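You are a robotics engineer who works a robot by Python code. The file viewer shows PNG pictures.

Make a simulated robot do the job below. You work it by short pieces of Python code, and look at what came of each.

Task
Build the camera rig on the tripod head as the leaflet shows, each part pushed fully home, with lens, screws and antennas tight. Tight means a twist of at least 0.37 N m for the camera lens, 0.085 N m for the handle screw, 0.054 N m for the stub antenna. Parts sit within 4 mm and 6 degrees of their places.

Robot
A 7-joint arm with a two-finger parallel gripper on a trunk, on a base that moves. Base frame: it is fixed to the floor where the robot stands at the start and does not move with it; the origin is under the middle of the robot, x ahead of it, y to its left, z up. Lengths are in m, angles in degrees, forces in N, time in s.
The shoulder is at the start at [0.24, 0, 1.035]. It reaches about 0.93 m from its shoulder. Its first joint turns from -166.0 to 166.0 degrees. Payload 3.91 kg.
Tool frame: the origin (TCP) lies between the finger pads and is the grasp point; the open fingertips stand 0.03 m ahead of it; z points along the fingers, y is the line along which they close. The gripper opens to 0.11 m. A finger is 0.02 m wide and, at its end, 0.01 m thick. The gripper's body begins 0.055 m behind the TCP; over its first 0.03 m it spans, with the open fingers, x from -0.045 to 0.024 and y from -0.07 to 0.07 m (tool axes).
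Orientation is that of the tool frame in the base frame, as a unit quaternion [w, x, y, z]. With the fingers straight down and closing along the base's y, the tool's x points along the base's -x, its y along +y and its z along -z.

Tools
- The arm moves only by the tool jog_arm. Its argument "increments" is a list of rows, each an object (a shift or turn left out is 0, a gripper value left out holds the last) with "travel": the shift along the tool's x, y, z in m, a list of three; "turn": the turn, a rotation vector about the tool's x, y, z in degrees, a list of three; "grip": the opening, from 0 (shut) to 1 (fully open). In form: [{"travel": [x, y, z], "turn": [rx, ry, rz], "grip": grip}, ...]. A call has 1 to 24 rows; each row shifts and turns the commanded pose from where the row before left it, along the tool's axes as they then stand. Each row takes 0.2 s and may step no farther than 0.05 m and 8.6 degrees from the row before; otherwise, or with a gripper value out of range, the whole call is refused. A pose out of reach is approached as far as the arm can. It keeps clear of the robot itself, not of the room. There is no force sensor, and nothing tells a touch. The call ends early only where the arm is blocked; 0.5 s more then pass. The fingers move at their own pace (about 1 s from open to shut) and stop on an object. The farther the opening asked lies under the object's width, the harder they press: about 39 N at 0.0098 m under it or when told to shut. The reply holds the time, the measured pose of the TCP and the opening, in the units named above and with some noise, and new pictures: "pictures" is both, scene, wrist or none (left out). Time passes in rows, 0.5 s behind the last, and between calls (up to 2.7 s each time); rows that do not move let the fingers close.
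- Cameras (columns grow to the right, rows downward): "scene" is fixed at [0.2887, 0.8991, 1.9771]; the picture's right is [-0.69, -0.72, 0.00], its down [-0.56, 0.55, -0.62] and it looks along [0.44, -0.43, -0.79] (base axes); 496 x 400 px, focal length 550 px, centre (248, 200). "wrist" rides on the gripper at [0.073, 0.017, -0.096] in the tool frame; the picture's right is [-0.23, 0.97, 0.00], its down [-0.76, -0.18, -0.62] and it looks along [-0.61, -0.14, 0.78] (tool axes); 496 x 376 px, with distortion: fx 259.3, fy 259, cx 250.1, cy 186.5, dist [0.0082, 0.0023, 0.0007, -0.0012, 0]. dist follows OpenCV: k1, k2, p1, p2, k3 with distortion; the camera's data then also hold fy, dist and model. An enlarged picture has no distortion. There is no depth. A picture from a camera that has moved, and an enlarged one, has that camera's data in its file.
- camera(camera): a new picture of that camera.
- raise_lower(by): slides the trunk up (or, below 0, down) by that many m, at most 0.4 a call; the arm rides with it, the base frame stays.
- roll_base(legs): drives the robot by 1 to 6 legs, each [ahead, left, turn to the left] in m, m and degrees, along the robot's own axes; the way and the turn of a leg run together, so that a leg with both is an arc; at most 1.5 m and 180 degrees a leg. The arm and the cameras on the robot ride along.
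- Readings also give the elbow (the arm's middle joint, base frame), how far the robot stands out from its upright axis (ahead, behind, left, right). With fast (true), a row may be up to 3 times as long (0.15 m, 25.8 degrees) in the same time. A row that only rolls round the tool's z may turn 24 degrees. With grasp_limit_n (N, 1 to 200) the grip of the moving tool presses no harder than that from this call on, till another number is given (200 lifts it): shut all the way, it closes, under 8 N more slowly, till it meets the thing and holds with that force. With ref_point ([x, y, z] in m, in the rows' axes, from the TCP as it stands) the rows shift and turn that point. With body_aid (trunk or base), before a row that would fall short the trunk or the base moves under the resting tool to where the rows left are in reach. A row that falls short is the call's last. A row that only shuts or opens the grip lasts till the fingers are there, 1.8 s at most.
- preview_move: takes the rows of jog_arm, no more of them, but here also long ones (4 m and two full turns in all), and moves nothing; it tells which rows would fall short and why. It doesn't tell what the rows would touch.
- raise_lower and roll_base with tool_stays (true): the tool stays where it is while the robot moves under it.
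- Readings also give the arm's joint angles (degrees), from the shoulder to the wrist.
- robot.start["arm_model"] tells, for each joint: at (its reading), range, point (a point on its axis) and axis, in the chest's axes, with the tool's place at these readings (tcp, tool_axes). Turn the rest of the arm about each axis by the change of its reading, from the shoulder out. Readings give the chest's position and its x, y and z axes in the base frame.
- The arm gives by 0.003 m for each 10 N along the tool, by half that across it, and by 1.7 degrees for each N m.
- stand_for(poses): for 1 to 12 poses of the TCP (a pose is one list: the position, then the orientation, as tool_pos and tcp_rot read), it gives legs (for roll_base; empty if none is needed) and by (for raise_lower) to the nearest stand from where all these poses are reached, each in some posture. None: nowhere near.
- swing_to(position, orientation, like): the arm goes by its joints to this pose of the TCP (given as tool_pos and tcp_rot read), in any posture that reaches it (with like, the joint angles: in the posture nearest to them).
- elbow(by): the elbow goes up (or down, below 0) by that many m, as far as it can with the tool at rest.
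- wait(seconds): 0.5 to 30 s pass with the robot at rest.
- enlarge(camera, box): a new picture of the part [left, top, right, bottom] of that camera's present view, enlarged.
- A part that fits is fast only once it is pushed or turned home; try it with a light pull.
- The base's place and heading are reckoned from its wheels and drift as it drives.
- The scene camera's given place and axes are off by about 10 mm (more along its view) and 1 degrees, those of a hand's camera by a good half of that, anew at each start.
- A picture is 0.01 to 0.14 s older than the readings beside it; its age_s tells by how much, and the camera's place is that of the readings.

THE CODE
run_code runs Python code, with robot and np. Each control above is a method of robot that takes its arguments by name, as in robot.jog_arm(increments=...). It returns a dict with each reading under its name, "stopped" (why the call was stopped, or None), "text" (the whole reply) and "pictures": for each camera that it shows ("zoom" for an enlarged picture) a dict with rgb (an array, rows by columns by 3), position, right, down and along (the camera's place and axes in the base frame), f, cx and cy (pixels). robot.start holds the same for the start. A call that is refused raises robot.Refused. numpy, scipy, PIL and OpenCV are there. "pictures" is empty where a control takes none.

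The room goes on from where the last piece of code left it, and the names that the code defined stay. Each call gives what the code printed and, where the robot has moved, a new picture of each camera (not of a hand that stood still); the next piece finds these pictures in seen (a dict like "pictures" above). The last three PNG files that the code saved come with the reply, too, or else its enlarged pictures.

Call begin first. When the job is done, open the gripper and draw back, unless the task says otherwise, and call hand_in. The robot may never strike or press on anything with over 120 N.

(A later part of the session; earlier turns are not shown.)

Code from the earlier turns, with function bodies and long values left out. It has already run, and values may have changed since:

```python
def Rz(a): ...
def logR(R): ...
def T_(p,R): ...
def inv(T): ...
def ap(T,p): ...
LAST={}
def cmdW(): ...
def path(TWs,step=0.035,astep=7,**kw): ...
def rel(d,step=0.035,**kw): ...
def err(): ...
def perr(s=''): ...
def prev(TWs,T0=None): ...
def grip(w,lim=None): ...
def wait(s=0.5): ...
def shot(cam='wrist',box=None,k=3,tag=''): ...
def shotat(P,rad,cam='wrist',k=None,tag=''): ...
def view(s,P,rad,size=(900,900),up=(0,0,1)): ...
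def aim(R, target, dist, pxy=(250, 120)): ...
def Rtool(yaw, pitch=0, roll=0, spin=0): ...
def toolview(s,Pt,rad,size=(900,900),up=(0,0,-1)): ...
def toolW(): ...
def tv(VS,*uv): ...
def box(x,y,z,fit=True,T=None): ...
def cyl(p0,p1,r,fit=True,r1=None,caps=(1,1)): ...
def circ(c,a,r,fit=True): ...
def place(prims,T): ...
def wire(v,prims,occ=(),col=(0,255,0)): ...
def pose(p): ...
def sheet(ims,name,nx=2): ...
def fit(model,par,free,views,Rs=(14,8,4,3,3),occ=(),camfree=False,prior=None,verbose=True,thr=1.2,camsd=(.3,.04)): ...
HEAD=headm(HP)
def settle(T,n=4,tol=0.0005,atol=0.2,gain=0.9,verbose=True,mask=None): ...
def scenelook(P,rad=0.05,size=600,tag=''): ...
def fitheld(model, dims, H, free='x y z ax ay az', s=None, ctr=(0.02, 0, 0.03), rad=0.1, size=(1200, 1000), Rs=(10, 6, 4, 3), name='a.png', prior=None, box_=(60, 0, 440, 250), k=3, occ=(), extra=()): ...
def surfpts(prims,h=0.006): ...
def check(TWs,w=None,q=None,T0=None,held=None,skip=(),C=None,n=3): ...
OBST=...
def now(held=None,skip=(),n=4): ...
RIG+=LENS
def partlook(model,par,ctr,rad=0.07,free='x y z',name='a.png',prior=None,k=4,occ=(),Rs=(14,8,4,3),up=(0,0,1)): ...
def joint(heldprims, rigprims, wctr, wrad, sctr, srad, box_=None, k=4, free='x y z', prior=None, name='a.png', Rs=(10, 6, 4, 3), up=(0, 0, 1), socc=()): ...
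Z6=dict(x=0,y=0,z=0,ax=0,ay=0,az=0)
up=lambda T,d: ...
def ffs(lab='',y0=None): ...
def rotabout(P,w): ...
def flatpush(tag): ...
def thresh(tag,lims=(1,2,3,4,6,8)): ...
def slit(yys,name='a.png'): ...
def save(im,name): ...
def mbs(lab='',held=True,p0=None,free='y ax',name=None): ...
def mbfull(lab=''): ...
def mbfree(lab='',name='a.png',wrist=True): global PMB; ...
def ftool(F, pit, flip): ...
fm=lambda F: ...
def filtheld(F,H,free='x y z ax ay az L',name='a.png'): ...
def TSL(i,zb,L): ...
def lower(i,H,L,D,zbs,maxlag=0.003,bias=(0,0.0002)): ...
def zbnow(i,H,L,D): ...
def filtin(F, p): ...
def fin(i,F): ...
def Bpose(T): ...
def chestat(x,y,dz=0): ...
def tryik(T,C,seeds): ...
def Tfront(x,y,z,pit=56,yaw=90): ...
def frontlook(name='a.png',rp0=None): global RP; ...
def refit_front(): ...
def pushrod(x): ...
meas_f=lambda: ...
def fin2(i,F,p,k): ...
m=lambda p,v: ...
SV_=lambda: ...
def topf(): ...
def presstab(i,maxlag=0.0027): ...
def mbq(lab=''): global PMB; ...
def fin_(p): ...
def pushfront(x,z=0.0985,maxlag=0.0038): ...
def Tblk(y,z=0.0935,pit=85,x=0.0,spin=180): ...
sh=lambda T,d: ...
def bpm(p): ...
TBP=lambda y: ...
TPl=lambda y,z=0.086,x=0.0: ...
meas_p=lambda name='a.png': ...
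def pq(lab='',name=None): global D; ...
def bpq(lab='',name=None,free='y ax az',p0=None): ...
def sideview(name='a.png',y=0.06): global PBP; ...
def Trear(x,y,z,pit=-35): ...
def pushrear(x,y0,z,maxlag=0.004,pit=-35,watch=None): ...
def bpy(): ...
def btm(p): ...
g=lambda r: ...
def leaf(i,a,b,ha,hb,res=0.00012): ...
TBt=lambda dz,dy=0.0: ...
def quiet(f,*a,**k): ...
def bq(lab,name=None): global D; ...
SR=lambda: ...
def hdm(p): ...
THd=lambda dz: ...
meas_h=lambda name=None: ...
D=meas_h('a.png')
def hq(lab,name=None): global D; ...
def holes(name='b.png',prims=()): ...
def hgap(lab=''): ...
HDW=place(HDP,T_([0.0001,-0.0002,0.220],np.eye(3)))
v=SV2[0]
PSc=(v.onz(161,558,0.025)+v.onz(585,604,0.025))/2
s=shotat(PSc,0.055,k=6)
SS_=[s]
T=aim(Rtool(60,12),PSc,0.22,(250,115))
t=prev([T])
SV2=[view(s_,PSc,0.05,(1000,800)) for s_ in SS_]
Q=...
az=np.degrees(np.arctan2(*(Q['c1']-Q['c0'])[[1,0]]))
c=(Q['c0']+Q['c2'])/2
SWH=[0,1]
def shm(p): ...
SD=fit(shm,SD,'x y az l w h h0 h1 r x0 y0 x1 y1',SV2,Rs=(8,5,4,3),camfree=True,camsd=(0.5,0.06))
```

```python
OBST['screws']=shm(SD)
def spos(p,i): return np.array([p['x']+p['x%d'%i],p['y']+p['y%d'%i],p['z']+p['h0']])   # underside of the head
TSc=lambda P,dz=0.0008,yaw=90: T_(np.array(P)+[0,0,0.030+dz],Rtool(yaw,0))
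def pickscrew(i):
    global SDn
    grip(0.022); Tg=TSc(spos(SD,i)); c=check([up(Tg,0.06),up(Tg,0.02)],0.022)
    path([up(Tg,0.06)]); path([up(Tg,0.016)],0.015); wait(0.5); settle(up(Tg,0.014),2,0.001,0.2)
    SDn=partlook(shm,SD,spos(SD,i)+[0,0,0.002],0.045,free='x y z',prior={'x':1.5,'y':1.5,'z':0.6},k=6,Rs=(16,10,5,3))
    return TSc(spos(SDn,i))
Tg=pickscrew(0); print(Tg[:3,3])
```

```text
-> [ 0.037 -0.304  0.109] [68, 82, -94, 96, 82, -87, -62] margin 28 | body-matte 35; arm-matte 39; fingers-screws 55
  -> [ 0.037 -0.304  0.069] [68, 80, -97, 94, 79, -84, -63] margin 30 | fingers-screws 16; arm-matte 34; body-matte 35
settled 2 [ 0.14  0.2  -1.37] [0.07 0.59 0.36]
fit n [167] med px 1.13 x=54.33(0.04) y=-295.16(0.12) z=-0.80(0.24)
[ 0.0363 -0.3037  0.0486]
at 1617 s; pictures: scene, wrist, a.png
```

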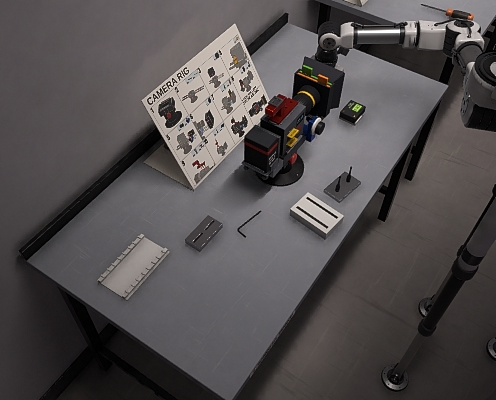

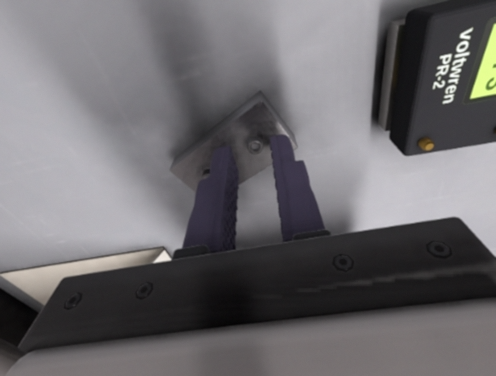

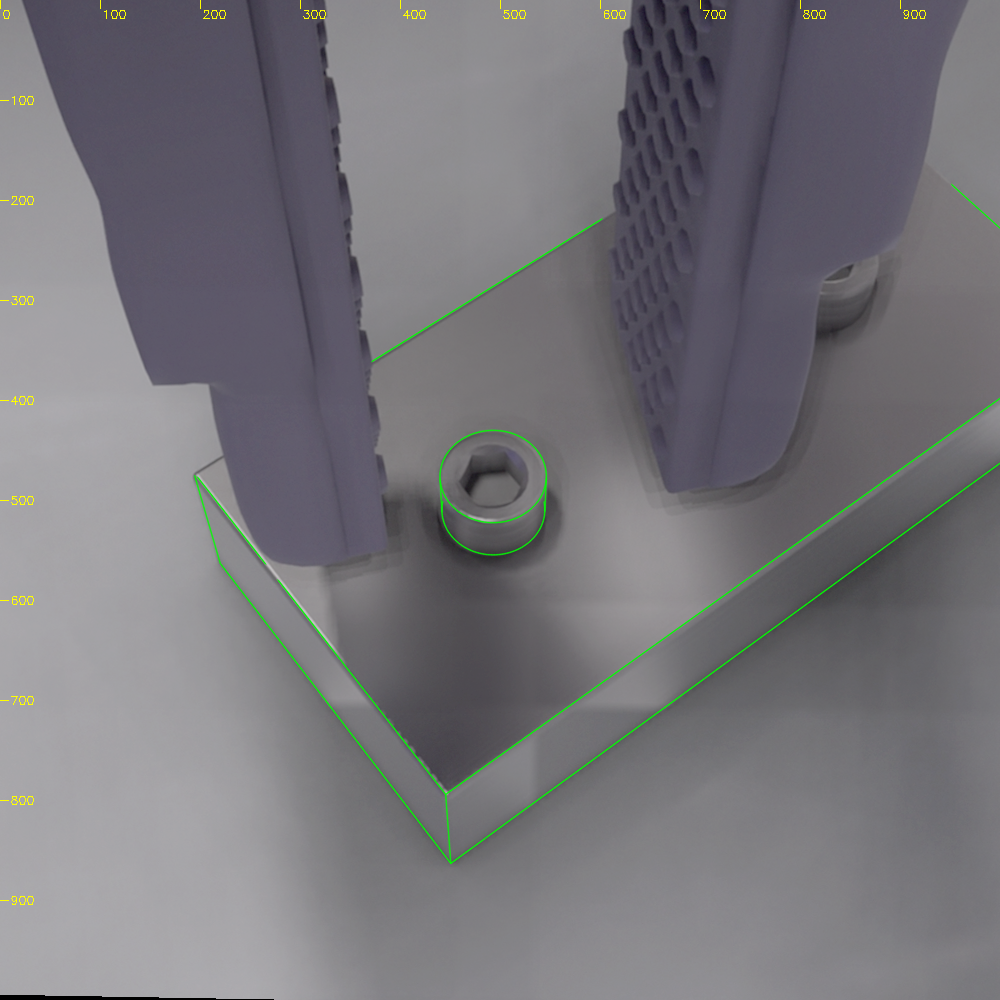

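```python
def touchdown(T,dz0=0.003,maxlag=0.0015,step=0.001,n=9):
    path([up(T,dz0)],0.005); wait(0.5); settle(up(T,dz0),2,0.0007,0.25,verbose=False); e0=err()[0][2]; zs=[]
    for i in range(n):
        rel([0,0,-step],0.002); wait(0.5); z=toolW()[2,3]; lag=err()[0][2]-e0; zs.append(z); print('   z %.2f lag %.1f'%(z*1e3,lag),(toolW()[:2,3]*1e3).round(1))
        if lag>maxlag*1e3 and len(zs)>1 and abs(zs[-1]-zs[-2])<0.0005: break
    return np.mean(zs[-2:]),lag/1e3
zc,lag=touchdown(Tg)
rel([0,0,lag+0.0004],0.002); wait(0.5); perr()
SDn=partlook(shm,dict(SDn,z=zc-0.030-SD['h']),spos(SDn,0)+[0,0,0.002],0.04,free='x y',prior={'x':1.5,'y':1.5},k=6,Rs=(10,5,3))
print('screw in tool',(ap(inv(toolW()),spos(SDn,0))*1e3).round(2))
```

```text
z 50.49 lag -0.2 [  36.3 -304. ]
   z 49.96 lag 0.3 [  36.8 -304.4]
   z 48.72 lag 0.1 [  36.4 -304.2]
   z 48.15 lag 0.5 [  36.3 -304.3]
   z 48.02 lag 1.4 [  36.3 -304.1]
   z 48.07 lag 2.4 [  36.4 -304.1]
 pos [ 0.0368 -0.3037  0.0496] err mm [0.1 0.2 0.7] deg [0.13 0.36 0.21] w 0.0216 J [68, 78, -98, 93, 78, -83, -63]
fit n [149] med px 0.82 x=53.72(0.02) y=-295.08(0.04)
screw in tool [-0.07  1.07 31.48]
at 1626 s; pictures: scene, wrist, a.png
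```

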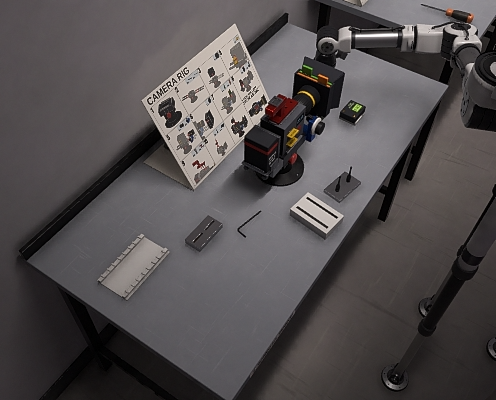

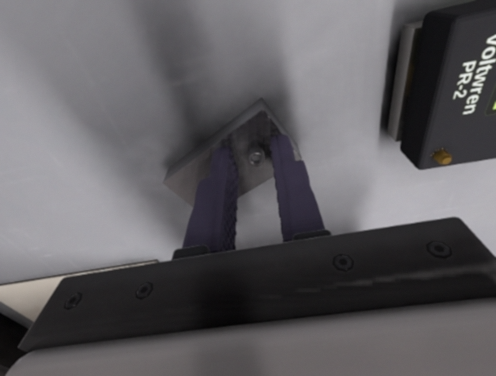

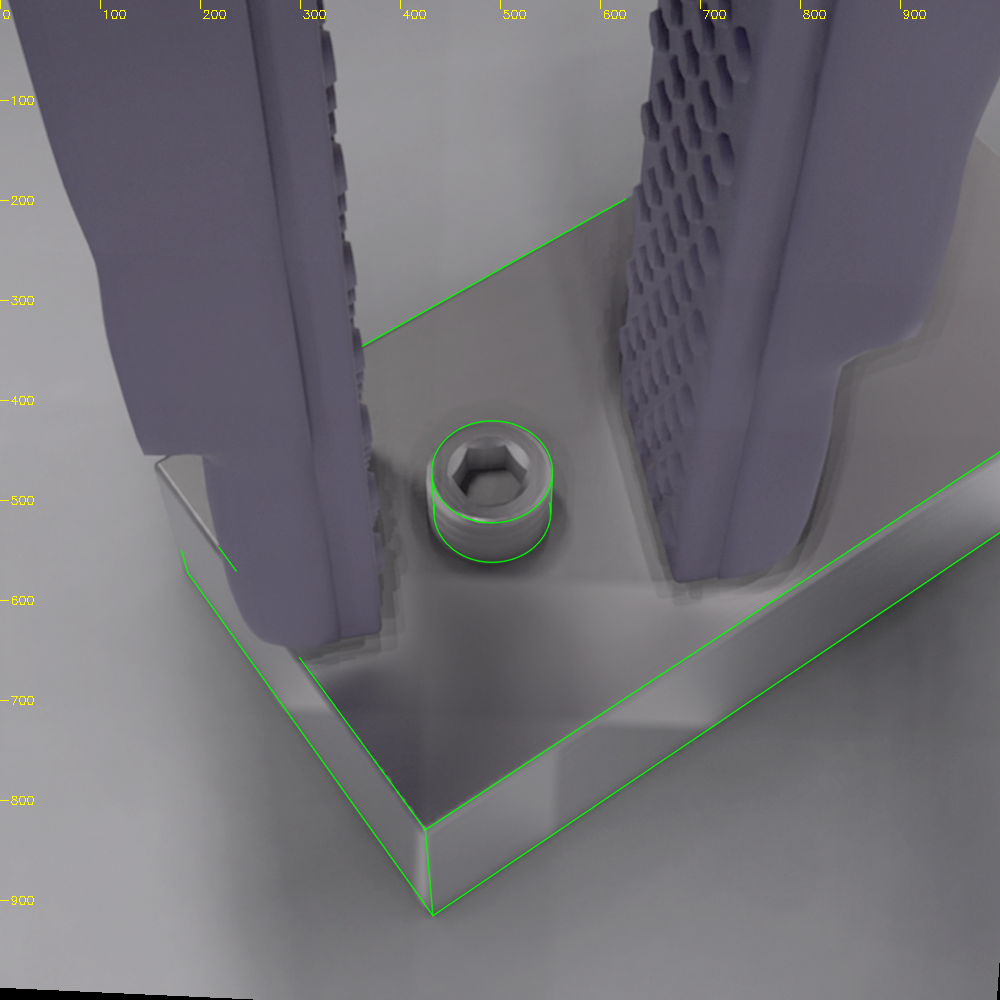

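```python
def alignscrew(i,zc):
    global SDn
    for k in range(5):
        SDn=quiet(partlook,shm,dict(SDn,z=zc-0.030-SD['h']),spos(SDn,i)+[0,0,0.002],0.04,free='x y',prior={'x':1.5,'y':1.5},k=6,Rs=(10,5,3))
        q=ap(inv(toolW()),spos(SDn,i)); print('screw in tool',(q*1e3).round(2)); e=q-[0,-0.0001,0.0305]
        if abs(e[0])<0.0007 and abs(e[1])<0.0004 and -0.0006<e[2]<0.0005: break
        rel(toolW()[:3,:3]@(0.6*e),0.002); wait(0.5)
    return q
q0=alignscrew(0,zc)
grip(0.013); grip(0.0,200); wait(0.8); print(LAST['gripper_width']); perr()
for i in range(4): rel([0,0,0.005],0.003); print((toolW()[:3,3]*1e3).round(1),err()[0].round(1),LAST['gripper_width'])
rel([0,0,0.03],0.015); wait(0.5)
s=shot('wrist',box=[215,115,290,180],k=6); v,T=toolview(s,(0,0,0.036),0.02,(900,900)); sheet([v.draw(0.5)],'a.png')
```

```text
screw in tool [-0.08  1.08 31.48]
screw in tool [-0.44  0.39 31.15]
screw in tool [-0.53 -0.02 29.92]
0.0085
 pos [ 0.0361 -0.3052  0.0484] err mm [ 0.4 -1.6  0.5] deg [0.28 0.11 0.09] w 0.0085 J [68, 78, -98, 93, 78, -82, -63]
[  36.3 -304.7   54.2] [ 0.6 -1.1  1.3] 0.0085
[  35.2 -304.6   59.4] [-0.5 -1.   1.5] 0.0085
[  35.1 -303.5   63.6] [-0.6  0.1  0.7] 0.0085
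[  36.2 -303.2   69.3] [0.5 0.4 1.4] 0.0085
at 1635 s; pictures: scene, wrist, a.png
```

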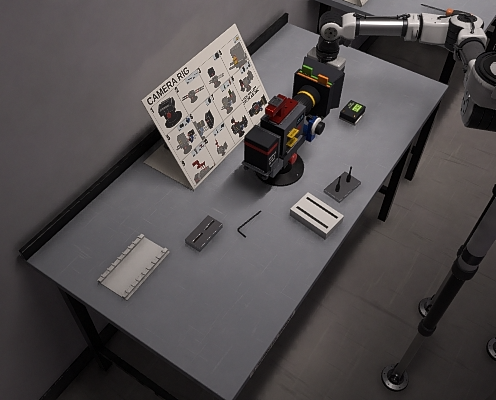

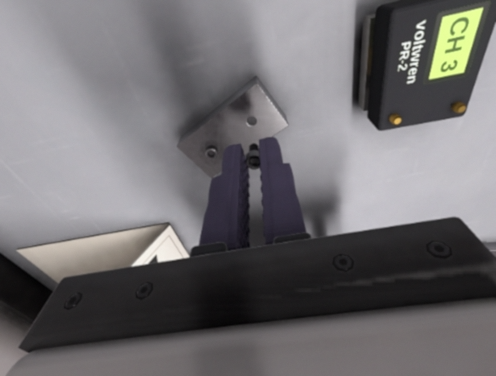

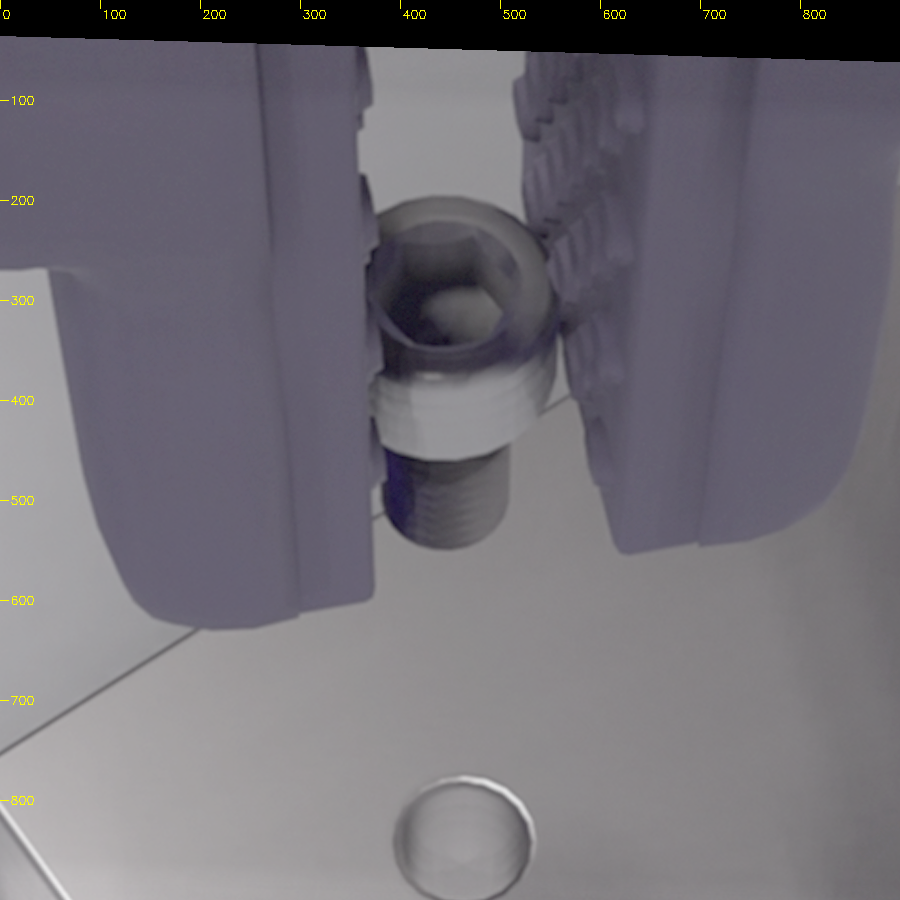

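```python
def scm(p):   # origin: underside of the head, z up
    return place([cyl(np.array([0,0,0.]),np.array([0,0,0.006]),0.0049,caps=(1,1)),cyl(np.array([0,0,-p['L']+0.0006]),np.array([0,0,0.]),0.00295,caps=(1,0))],pose({k:p[k] for k in Z6}))
SL=dict(L=0.014); SH=T_([q0[0],0,0.0302],np.diag([1,-1,-1.]))
HOLE=[np.array([0,-0.012,0.228]),np.array([0,-0.038,0.228])]
Th=lambda i,dz,yaw=90: T_(HOLE[i]+[0,0,0.030+dz],Rtool(yaw,0))    # dz: fingertips above the foot
way=[T_([0.036,-0.31,0.34],Rtool(90,0)),T_([0.0,-0.12,0.345],Rtool(90,0)),Th(1,0.06),Th(1,0.024)]
c=check(way,0.009,held=surfpts(place(scm(dict(SL,**{k:0 for k in Z6})),SH))); print(prev(way)[:60])
path(way[:-1]); path(way[-1:],0.012); wait(0.5); settle(way[-1],2,0.001,0.2)
s=shot('wrist',box=[190,70,320,190],k=6); vw=view(s,HOLE[1]+[0,0,0.012],0.03,(900,900)); vs=scenelook(HOLE[1]+[0,0,0.012],0.03,900)
pr=place(scm(dict(SL,**{k:0 for k in Z6})),toolW()@SH)+HDW
sheet([v.draw(0.5,wire(v,pr)) for v in (vw,vs)],'a.png'); sheet([v.draw(0.5) for v in (vw,vs)],'b.png')
```

```text
-> [ 0.036 -0.31   0.34 ] [67, 100, -76, 91, 100, -104, -64] margin 11 | body-matte 35; arm-matte 39; held-screws 48
  -> [ 0.    -0.12   0.345] [54, 103, -75, 106, 107, -101, -35] margin 12 | held-matte 53; arm-matte 187; arm-handle 188
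  -> [ 0.    -0.038  0.318] [44, 102, -79, 106, 105, -97, -26] margin 15 | fingers-handle 37; held-handle 41; held-body 51
  -> [ 0.    -0.038  0.282] [45, 100, -82, 108, 102, -94, -26] margin 19 | held-handle 11; held-body 18; fingers-handle 24
every row is in reach
settled 2 [ 0.72 -1.08 -0.21] [ 0.52 -0.07 -0.37]
at 1642 s; pictures: scene, wrist, a.png, b.png
```

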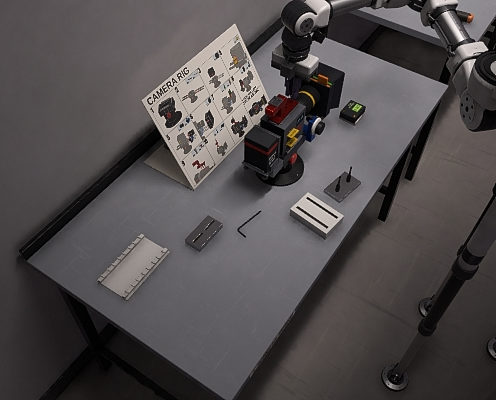

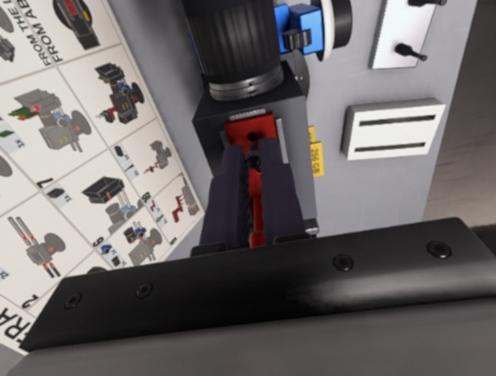

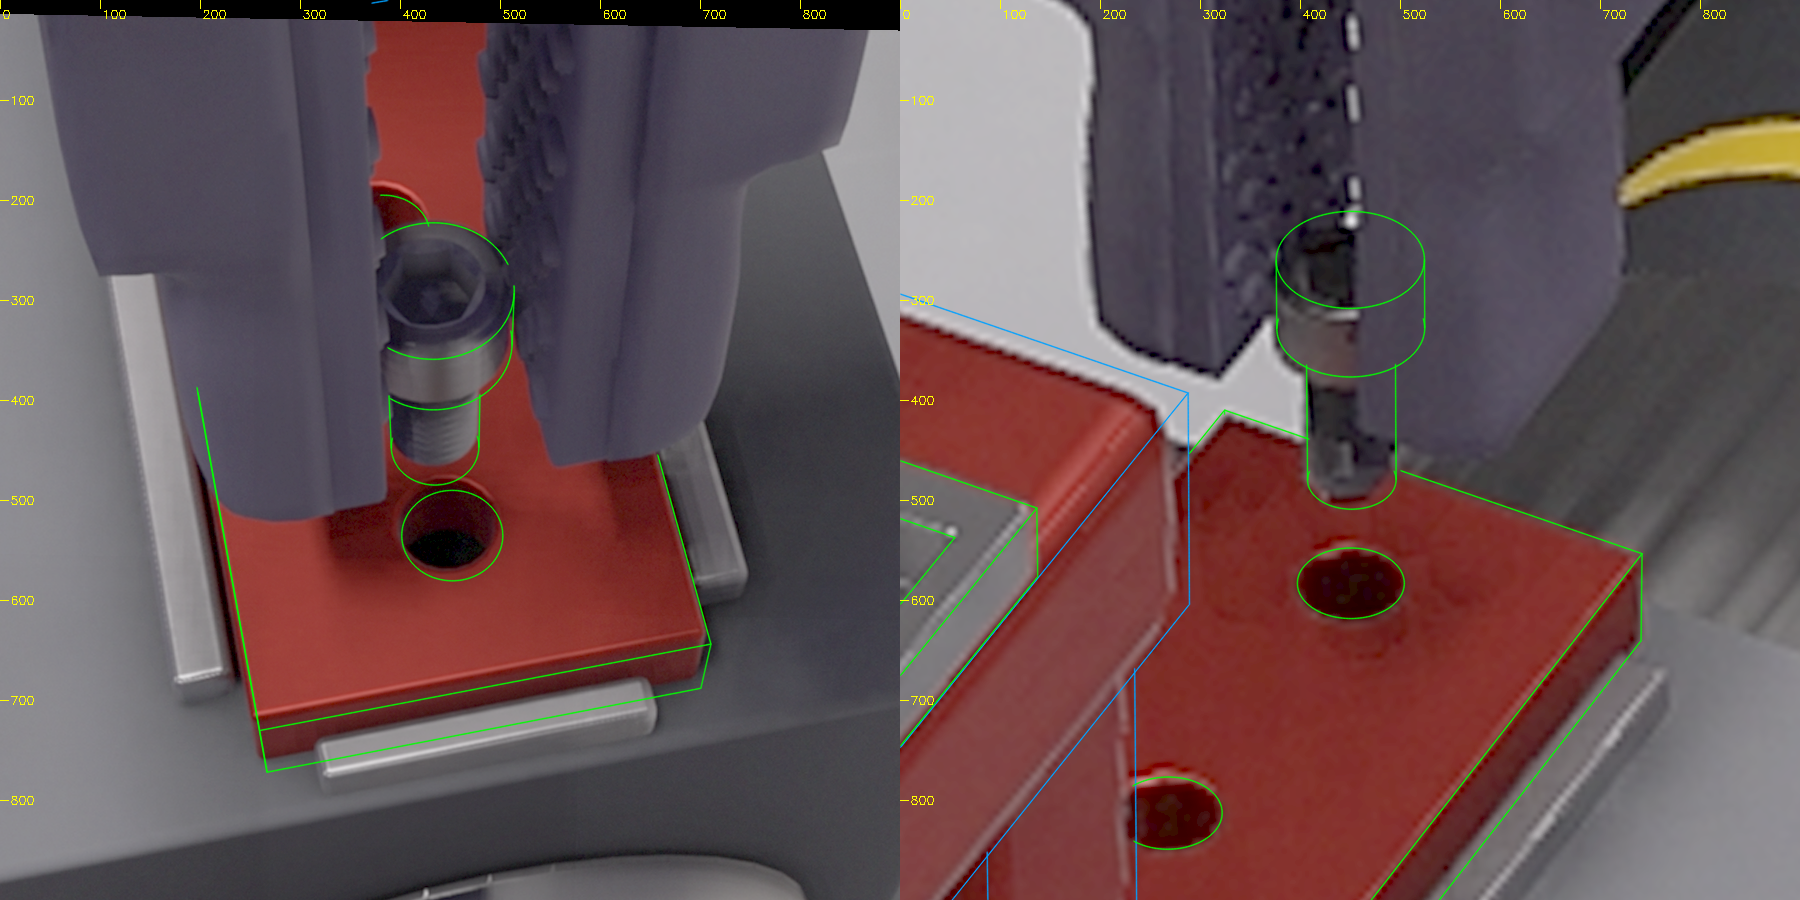

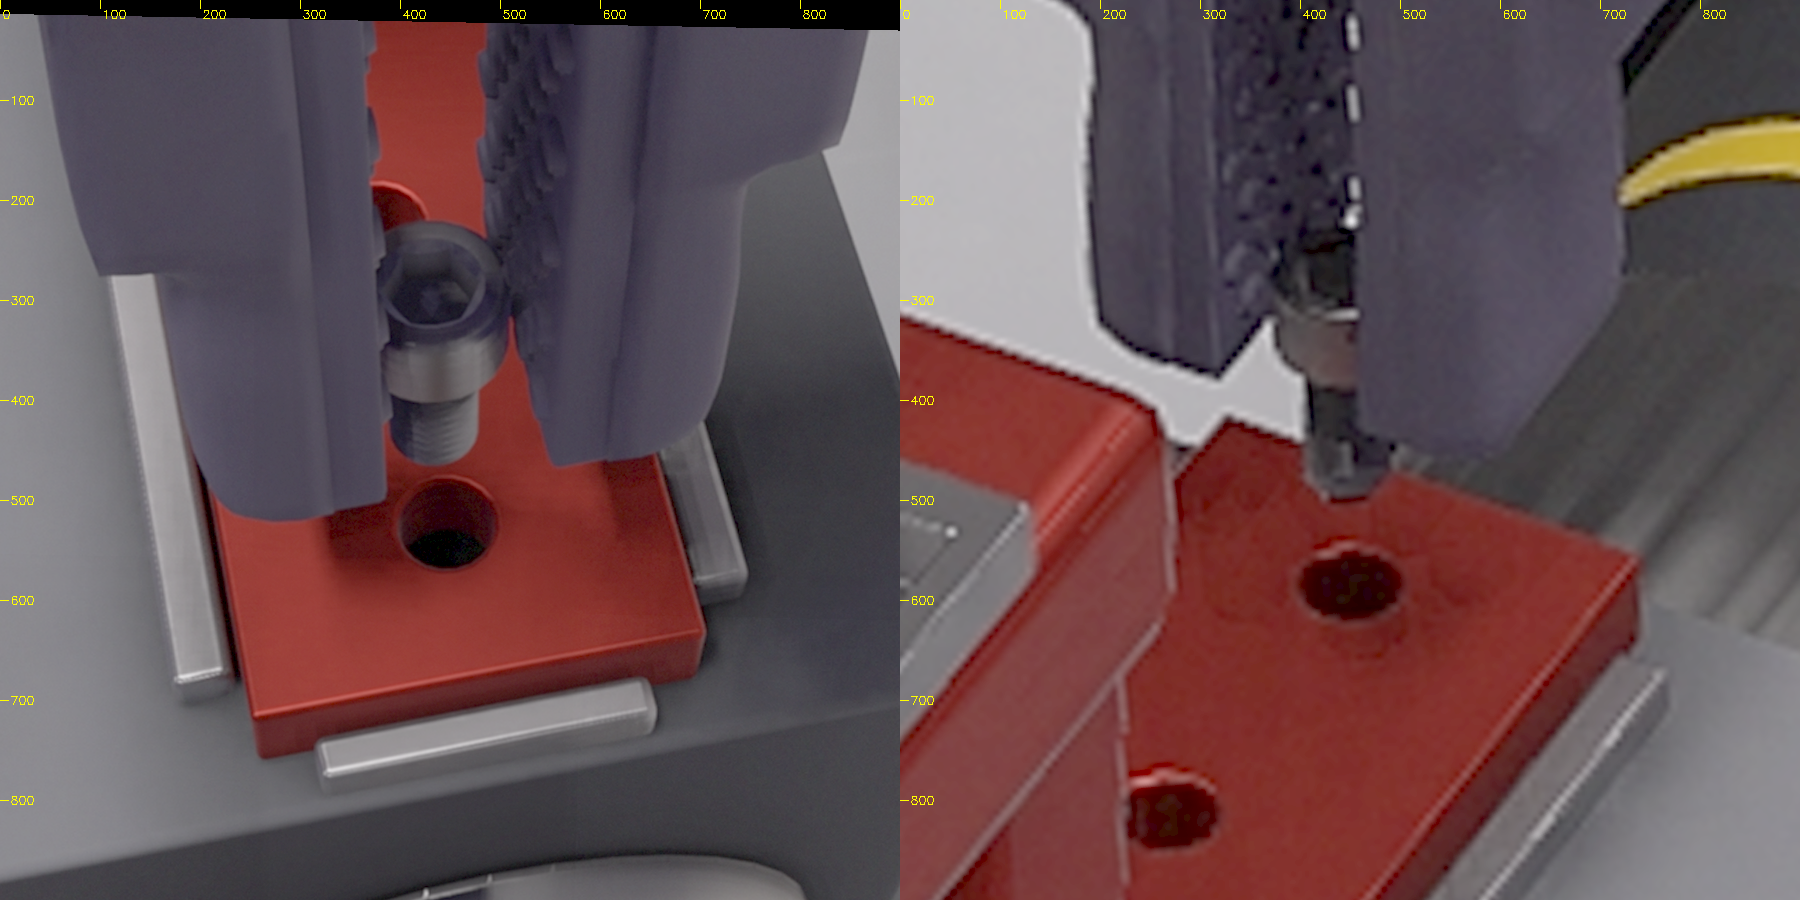

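```python
def scm(p):
    return place([cyl(np.array([0,0,0.0003]),np.array([0,0,0.0058]),p['r'],caps=(1,1)),cyl(np.array([0,0,-p['L']+0.0006]),np.array([0,0,0.]),p['rs'],caps=(1,0))],pose({k:p[k] for k in Z6}))
SL=dict(L=0.012,r=0.0048,rs=0.0029)
SH=fitheld(scm,SL,SH,free='x y r rs L',ctr=(0,0,0.036),rad=0.016,size=(700,700),box_=(215,115,290,180),k=6,Rs=(14,8,5,3),prior=dict(x=0.7,y=0.5,r=0.2,rs=0.2,L=1),name='b.png'); print(SH[:3,3]*1e3)
SL={k:fitheld.p[k] for k in SL}; SCP=scm(dict(SL,**{k:0 for k in Z6})); HSC=place(SCP,SH)
FOOT=[q for q in HDW]; BODYF=HEAD+RIG
def meas_s(i,name=None): return joint(HSC,FOOT+BODYF,HOLE[i]+[0,0,0.002],0.036,HOLE[i]+[0,0,0.008],0.035,box_=(185,60,320,190),k=6,free='x y z',name=name,Rs=(18,10,6,4,3),prior=dict(z=0.6))
def sq(i,lab='',name=None):
    global D
    D=quiet(meas_s,i,name); tip=ap(inv(D)@toolW()@SH,[0,0,-SL['L']])-HOLE[i]-[0.0001,-0.0002,0]; e,a=err(); print(lab,'tip',(tip*1e3).round(2),'D',(D[:3,3]*1e3).round(1),'| err',e.round(1),'tilt',logR(toolW()[:3,:3]@Rtool(90,0).T).round(2),'w',LAST['gripper_width']); return tip
tip=sq(1,'a')
for k in range(6):
    e=np.array([0,0,0.003])-tip
    if np.hypot(e[0],e[1])<0.0003 and abs(e[2])<0.001: break
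    rel(e*(1 if k==0 else 0.6),0.003); wait(0.5); tip=sq(1,str(k),'a.png')
```

```text
fit n [85] med px 0.51 x=-0.33(0.02) y=-0.07(0.03) r=4.87(0.02) rs=3.02(0.04) L=11.75(0.11)
[-0.8579  0.0743 30.2   ]
a tip [-0.57  1.46 11.28] D [-0.4  0.3  1. ] | err [-0.1 -0.9  0.2] tilt [-0.52  0.07  0.37] w 0.0088
0 tip [0.22 1.69 2.84] D [ 0.3 -0.1  0.8] | err [ 0.8  0.4 -0.1] tilt [-0.51  0.07  0.36] w 0.0088
1 tip [-0.11  0.58  4.15] D [-0.3 -0.7  0.5] | err [-0.  -0.3  0.7] tilt [-0.47  0.09  0.37] w 0.0088
2 tip [ 0.48 -0.27  4.14] D [-0.2 -0.2  0.5] | err [ 0.7 -0.2  1.5] tilt [-0.57  0.1   0.36] w 0.0088
3 tip [-0.93  0.    2.82] D [-0.1 -0.3  0.5] | err [-0.4 -0.2  0.8] tilt [-0.55  0.07  0.41] w 0.0088
4 tip [ 0.54 -0.26  2.74] D [-0.5 -0.2  0.9] | err [ 0.1 -0.4  1. ] tilt [-0.54  0.04  0.37] w 0.0088
5 tip [ 0.52 -0.27  2.77] D [-0.5 -0.2  0.8] | err [ 0.4 -0.6  0.8] tilt [-0.54  0.04  0.37] w 0.0088
at 1648 s; pictures: scene, wrist, b.png, a.png
```

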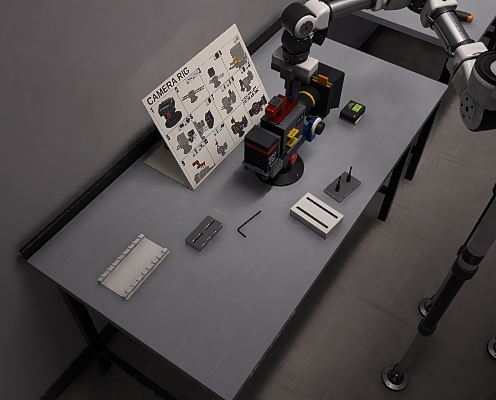

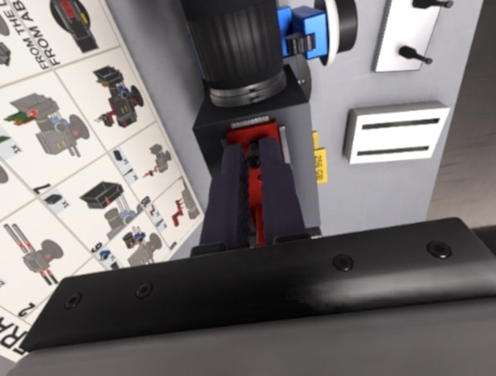

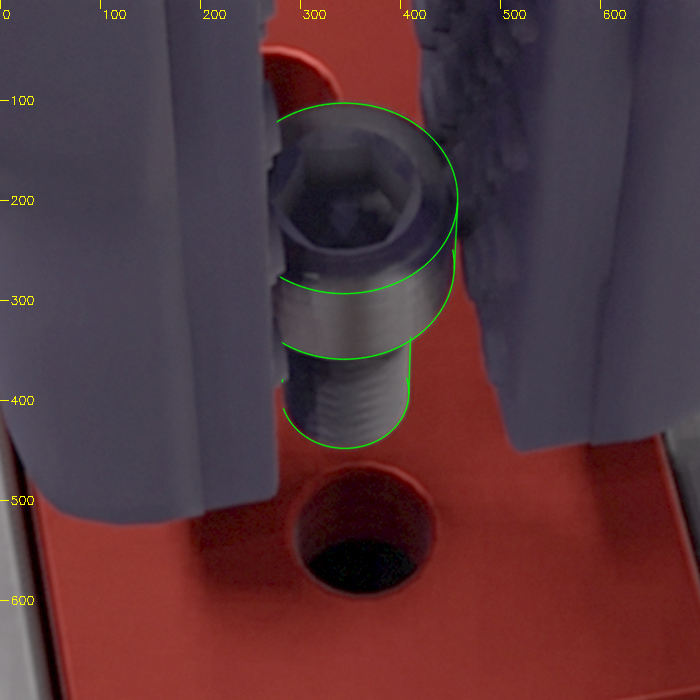

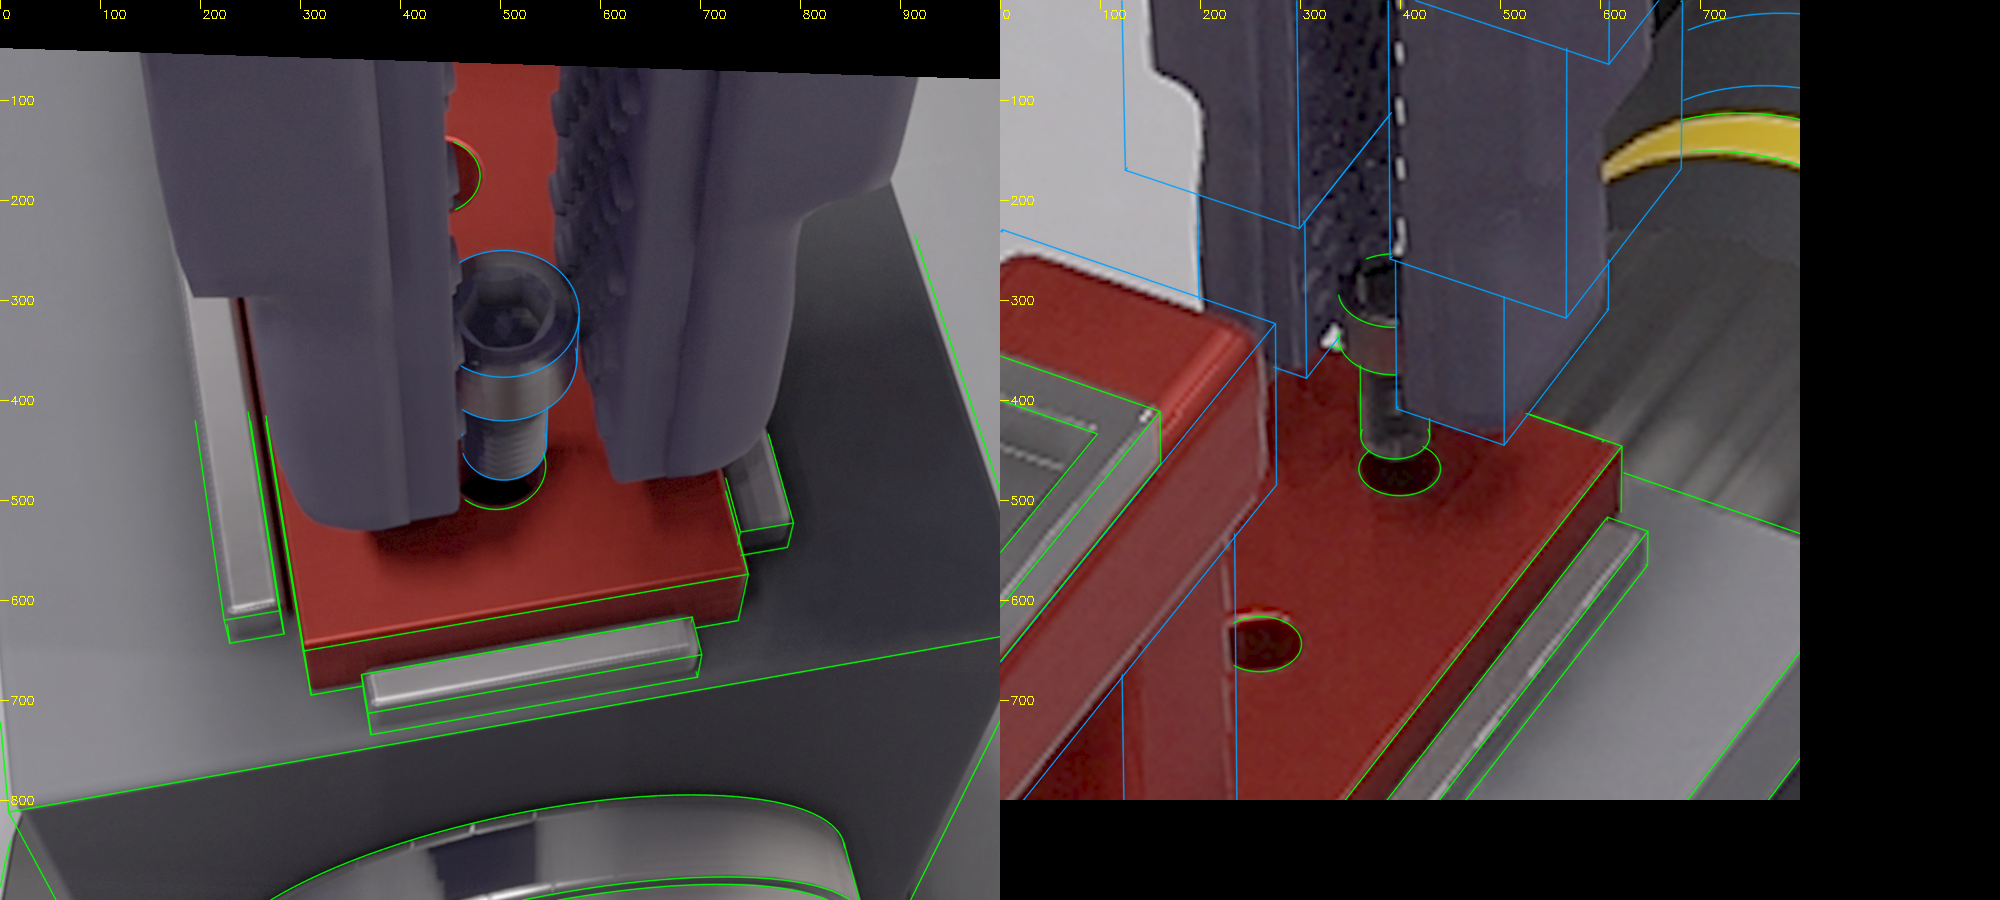

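```python
rotabout(ap(toolW()@SH,[0,0,-0.012]),[0.4,0,-0.3]); wait(0.5); tip=sq(1,'rot')
ez0=err()[0][2]
def insert(i,tip,ez0,zend=-0.0105):
    for k in range(14):
        off=np.hypot(tip[0],tip[1])
        dz=-0.0015 if (tip[2]>0.0025 or tip[2]<-0.001 or off<0.0007) else 0
        rel([-0.5*tip[0]*(abs(tip[0])>0.00025),-0.5*tip[1]*(abs(tip[1])>0.00025),dz],0.003); wait(0.5); tip=sq(i,str(k),'a.png')
        if err()[0][2]-ez0>1.7 or tip[2]<zend: print('stop'); break
    return tip
tip=insert(1,tip,ez0)
```

```text
rot tip [ 1.19 -0.04  1.34] D [-0.3  0.   0.9] | err [ 1.2 -0.4 -0.6] tilt [ 0.21 -0.09 -0.13] w 0.0088
0 tip [ 0.27 -0.34  1.63] D [-0.6  0.2  0.6] | err [ 0.5 -0.5 -0.6] tilt [ 0.21 -0.12 -0.08] w 0.0088
1 tip [-0.29  0.49  1.66] D [-0.3 -0.2  0.6] | err [ 0.4 -0.2  1. ] tilt [ 0.19 -0.11 -0.11] w 0.0088
2 tip [-0.3   0.25  0.09] D [-0.2  0.1  0.4] | err [0.4 0.1 0.7] tilt [ 0.14 -0.06 -0.12] w 0.0088
3 tip [-0.23 -0.19 -1.26] D [-0.5  0.1 -0. ] | err [ 0.  -0.3  0.4] tilt [ 0.18 -0.08 -0.08] w 0.0088
4 tip [ 0.05 -0.4  -1.91] D [-0.3 -0.  -0.4] | err [ 0.5 -0.5  0.9] tilt [ 0.17 -0.08 -0.14] w 0.0088
5 tip [ 0.26 -0.02 -4.52] D [ 0.1  0.2 -0.2] | err [ 1.1 -0.1 -0. ] tilt [ 0.15 -0.06 -0.13] w 0.0088
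6 tip [-0.4  -1.13 -4.82] D [-0.6  1.4 -1.8] | err [-0.1 -0.1 -0.4] tilt [ 0.22  0.   -0.12] w 0.0088
7 tip [-0.37 -1.06 -4.95] D [-0.7  1.2 -1.7] | err [-0.4 -0.8  1.1] tilt [ 0.21 -0.07 -0.12] w 0.0088
8 tip [-0.41 -1.09 -4.96] D [-0.4  0.5 -2.4] | err [-0.2 -1.9  1.9] tilt [-0.04  0.06 -0.15] w 0.0088
stop
at 1659 s; pictures: scene, wrist, a.png
```

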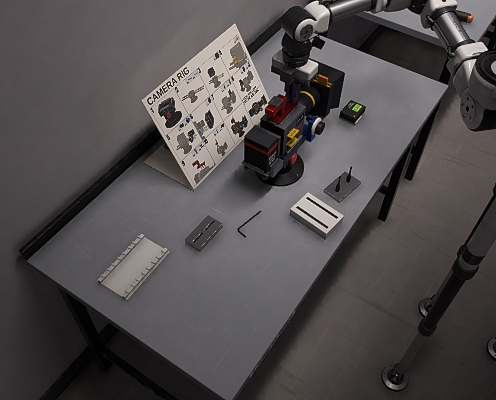

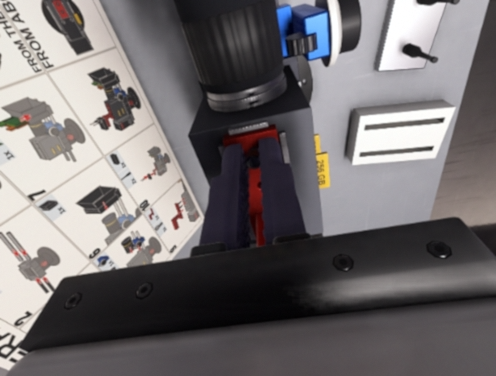

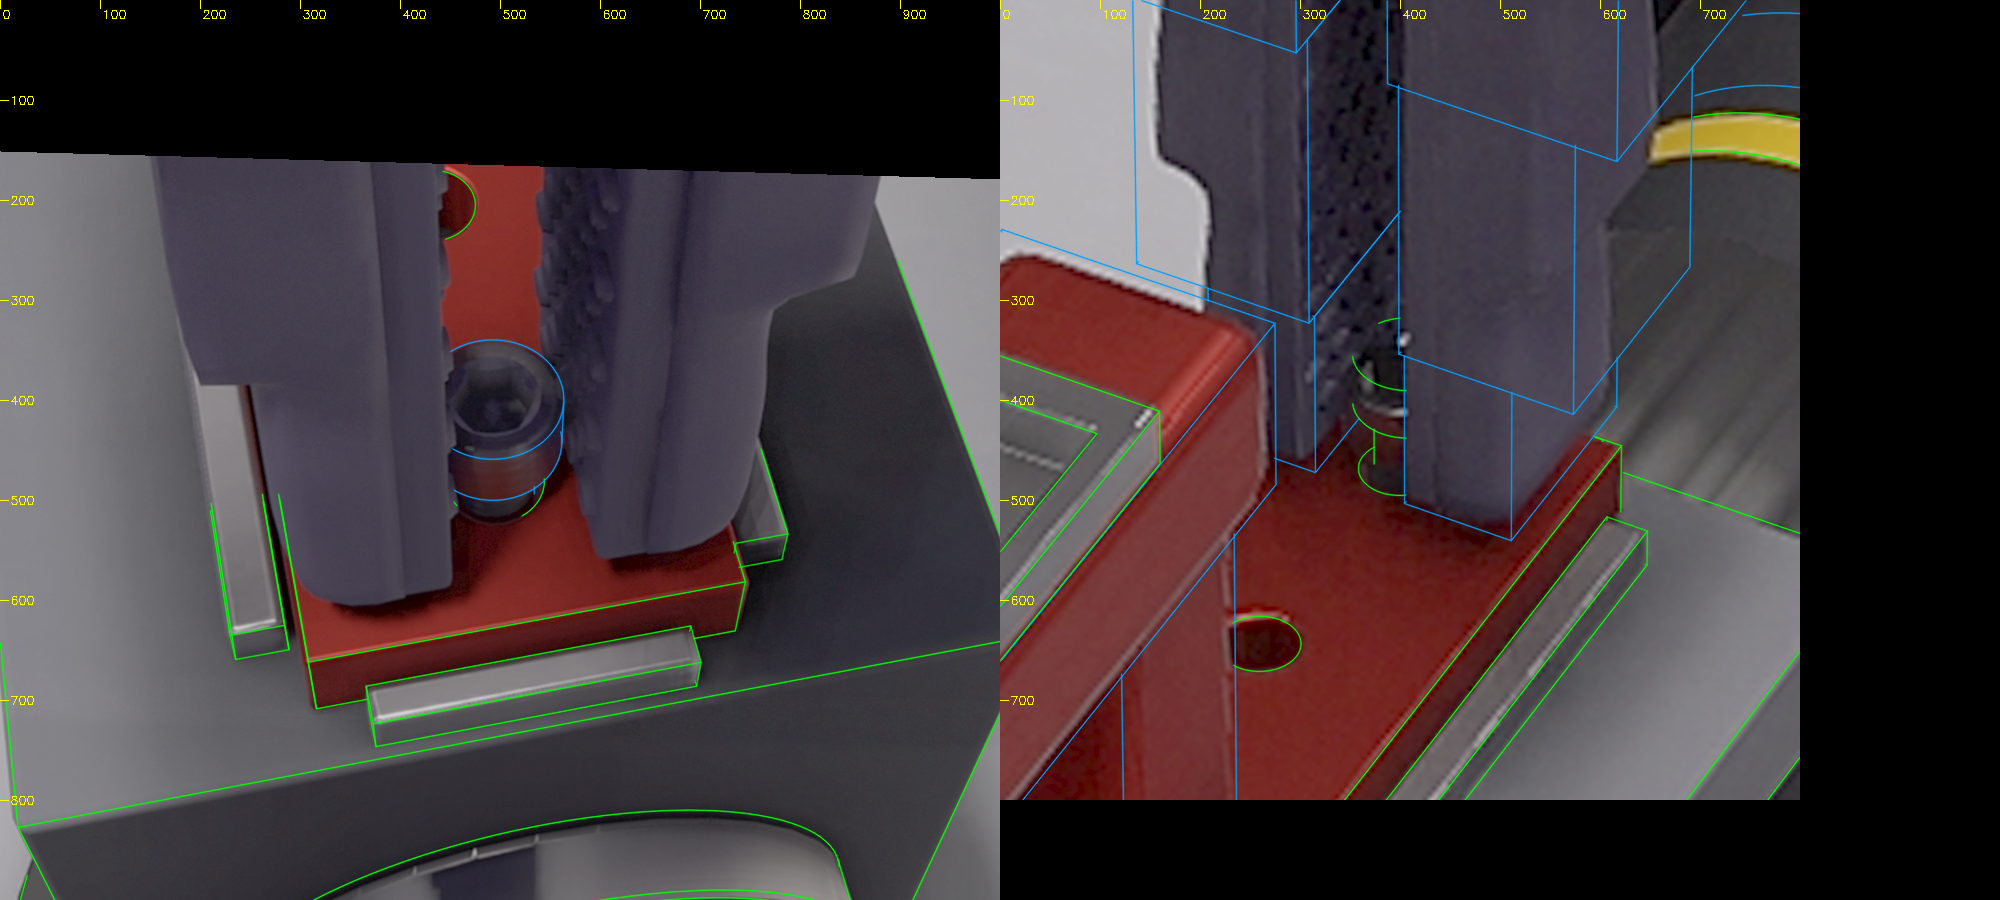

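```python
def st(lab='',i=1):
    T=toolW(); e,a=err(); yaw=np.degrees(np.arctan2(-T[1,0],-T[0,0])); print(lab,'tips',((ap(T,[0,0,0.03])-HOLE[i])*1e3).round(2),'yaw %.1f'%yaw,'err',e.round(1),a.round(2),'w',LAST['gripper_width'],'J',np.round(LAST['joint angles']).astype(int).tolist())
st('now'); rel([0,-0.0016,0],0.002); wait(0.5); st('relieved')
def turn(deg,P=None,dz=0.0,astep=8):   # clockwise from above, about the vertical through P
    C=cmdW(); P=C[:3,3] if P is None else np.array(P); n=int(np.ceil(abs(deg)/astep)); Ts=[]
    for k in range(1,n+1):
        R=Rz(-deg*k/n); Ts.append(T_(P+R@(C[:3,3]-P)+[0,0,dz*k/n],R@C[:3,:3]))
    return path(Ts,0.01,8.4)
Pax=ap(cmdW()@SH,[0,0,0])
check([T_(cmdW()[:3,3],Rz(-a)@cmdW()[:3,:3]) for a in (60,120,180)],0.01)
for k in range(3): turn(60,Pax,-0.0002); wait(0.5); st('turn %d'%k)
```

```text
now tips [-0.6  -1.65  4.63] yaw 89.8 err [-0.2 -1.9  1.9] [-0.04 -0.09 -0.1 ] w 0.0088 J [45, 102, -87, 109, 103, -89, -26]
relieved tips [-0.6  -1.75  4.58] yaw 89.9 err [-0.2 -0.4  1.8] [-0.04 -0.14 -0.08] w 0.0088 J [45, 102, -87, 109, 102, -89, -26]
  -> [-0.    -0.039  0.261] [45, 107, -90, 109, 106, -84, 33] margin 17 | fingers-handle 3; fingers-body 7; body-handle 24
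  -> [-0.    -0.039  0.261] [45, 113, -95, 109, 110, -79, 91] margin 11 | fingers-handle 3; fingers-body 7; body-handle 24
  -> [-0.    -0.039  0.261] [44, 120, -100, 109, 116, -72, 148] margin 4 | fingers-handle 3; fingers-body 7; body-handle 25
turn 0 tips [-1.12 -0.02  5.39] yaw 30.1 err [0.1 1.  2.8] [-0.02  0.02  0.18] w 0.0087 J [45, 107, -90, 109, 106, -85, 33]
turn 1 tips [-1.67  1.78  5.65] yaw -30.0 err [-0.3  1.9  3.3] [0.14 0.07 0.02] w 0.0088 J [45, 109, -92, 109, 108, -82, 92]
turn 2 tips [-0.19  2.03  5.42] yaw -90.2 err [0.4 1.4 3.3] [ 0.5  -0.04 -0.09] w 0.0087 J [45, 108, -91, 109, 107, -83, 153]
at 1667 s; pictures: scene, wrist
```

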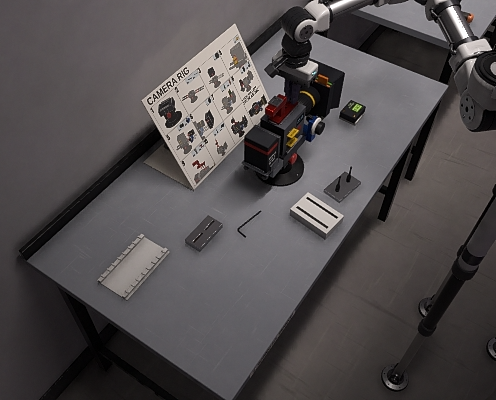

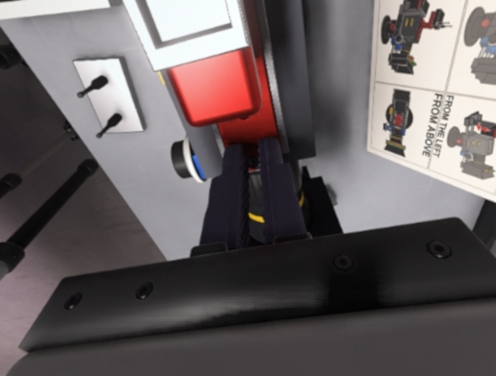

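```python
def sv(i,name='a.png',prims=True):
    s=shot('wrist',box=[205,105,300,190],k=6); vw=view(s,HOLE[i]+[0,0,0.005],0.02,(800,800)); vs=scenelook(HOLE[i]+[0,0,0.005],0.028,800); sv.V=(vw,vs)
    pr=place(SCP,toolW()@SH)+HDW
    sheet([v.draw(0.4,wire(v,pr)) if prims else v.draw(0.4) for v in (vw,vs)],name)
sv(1); sv(1,'b.png',False)
```

```text
at 1667 s; pictures: a.png, b.png
```

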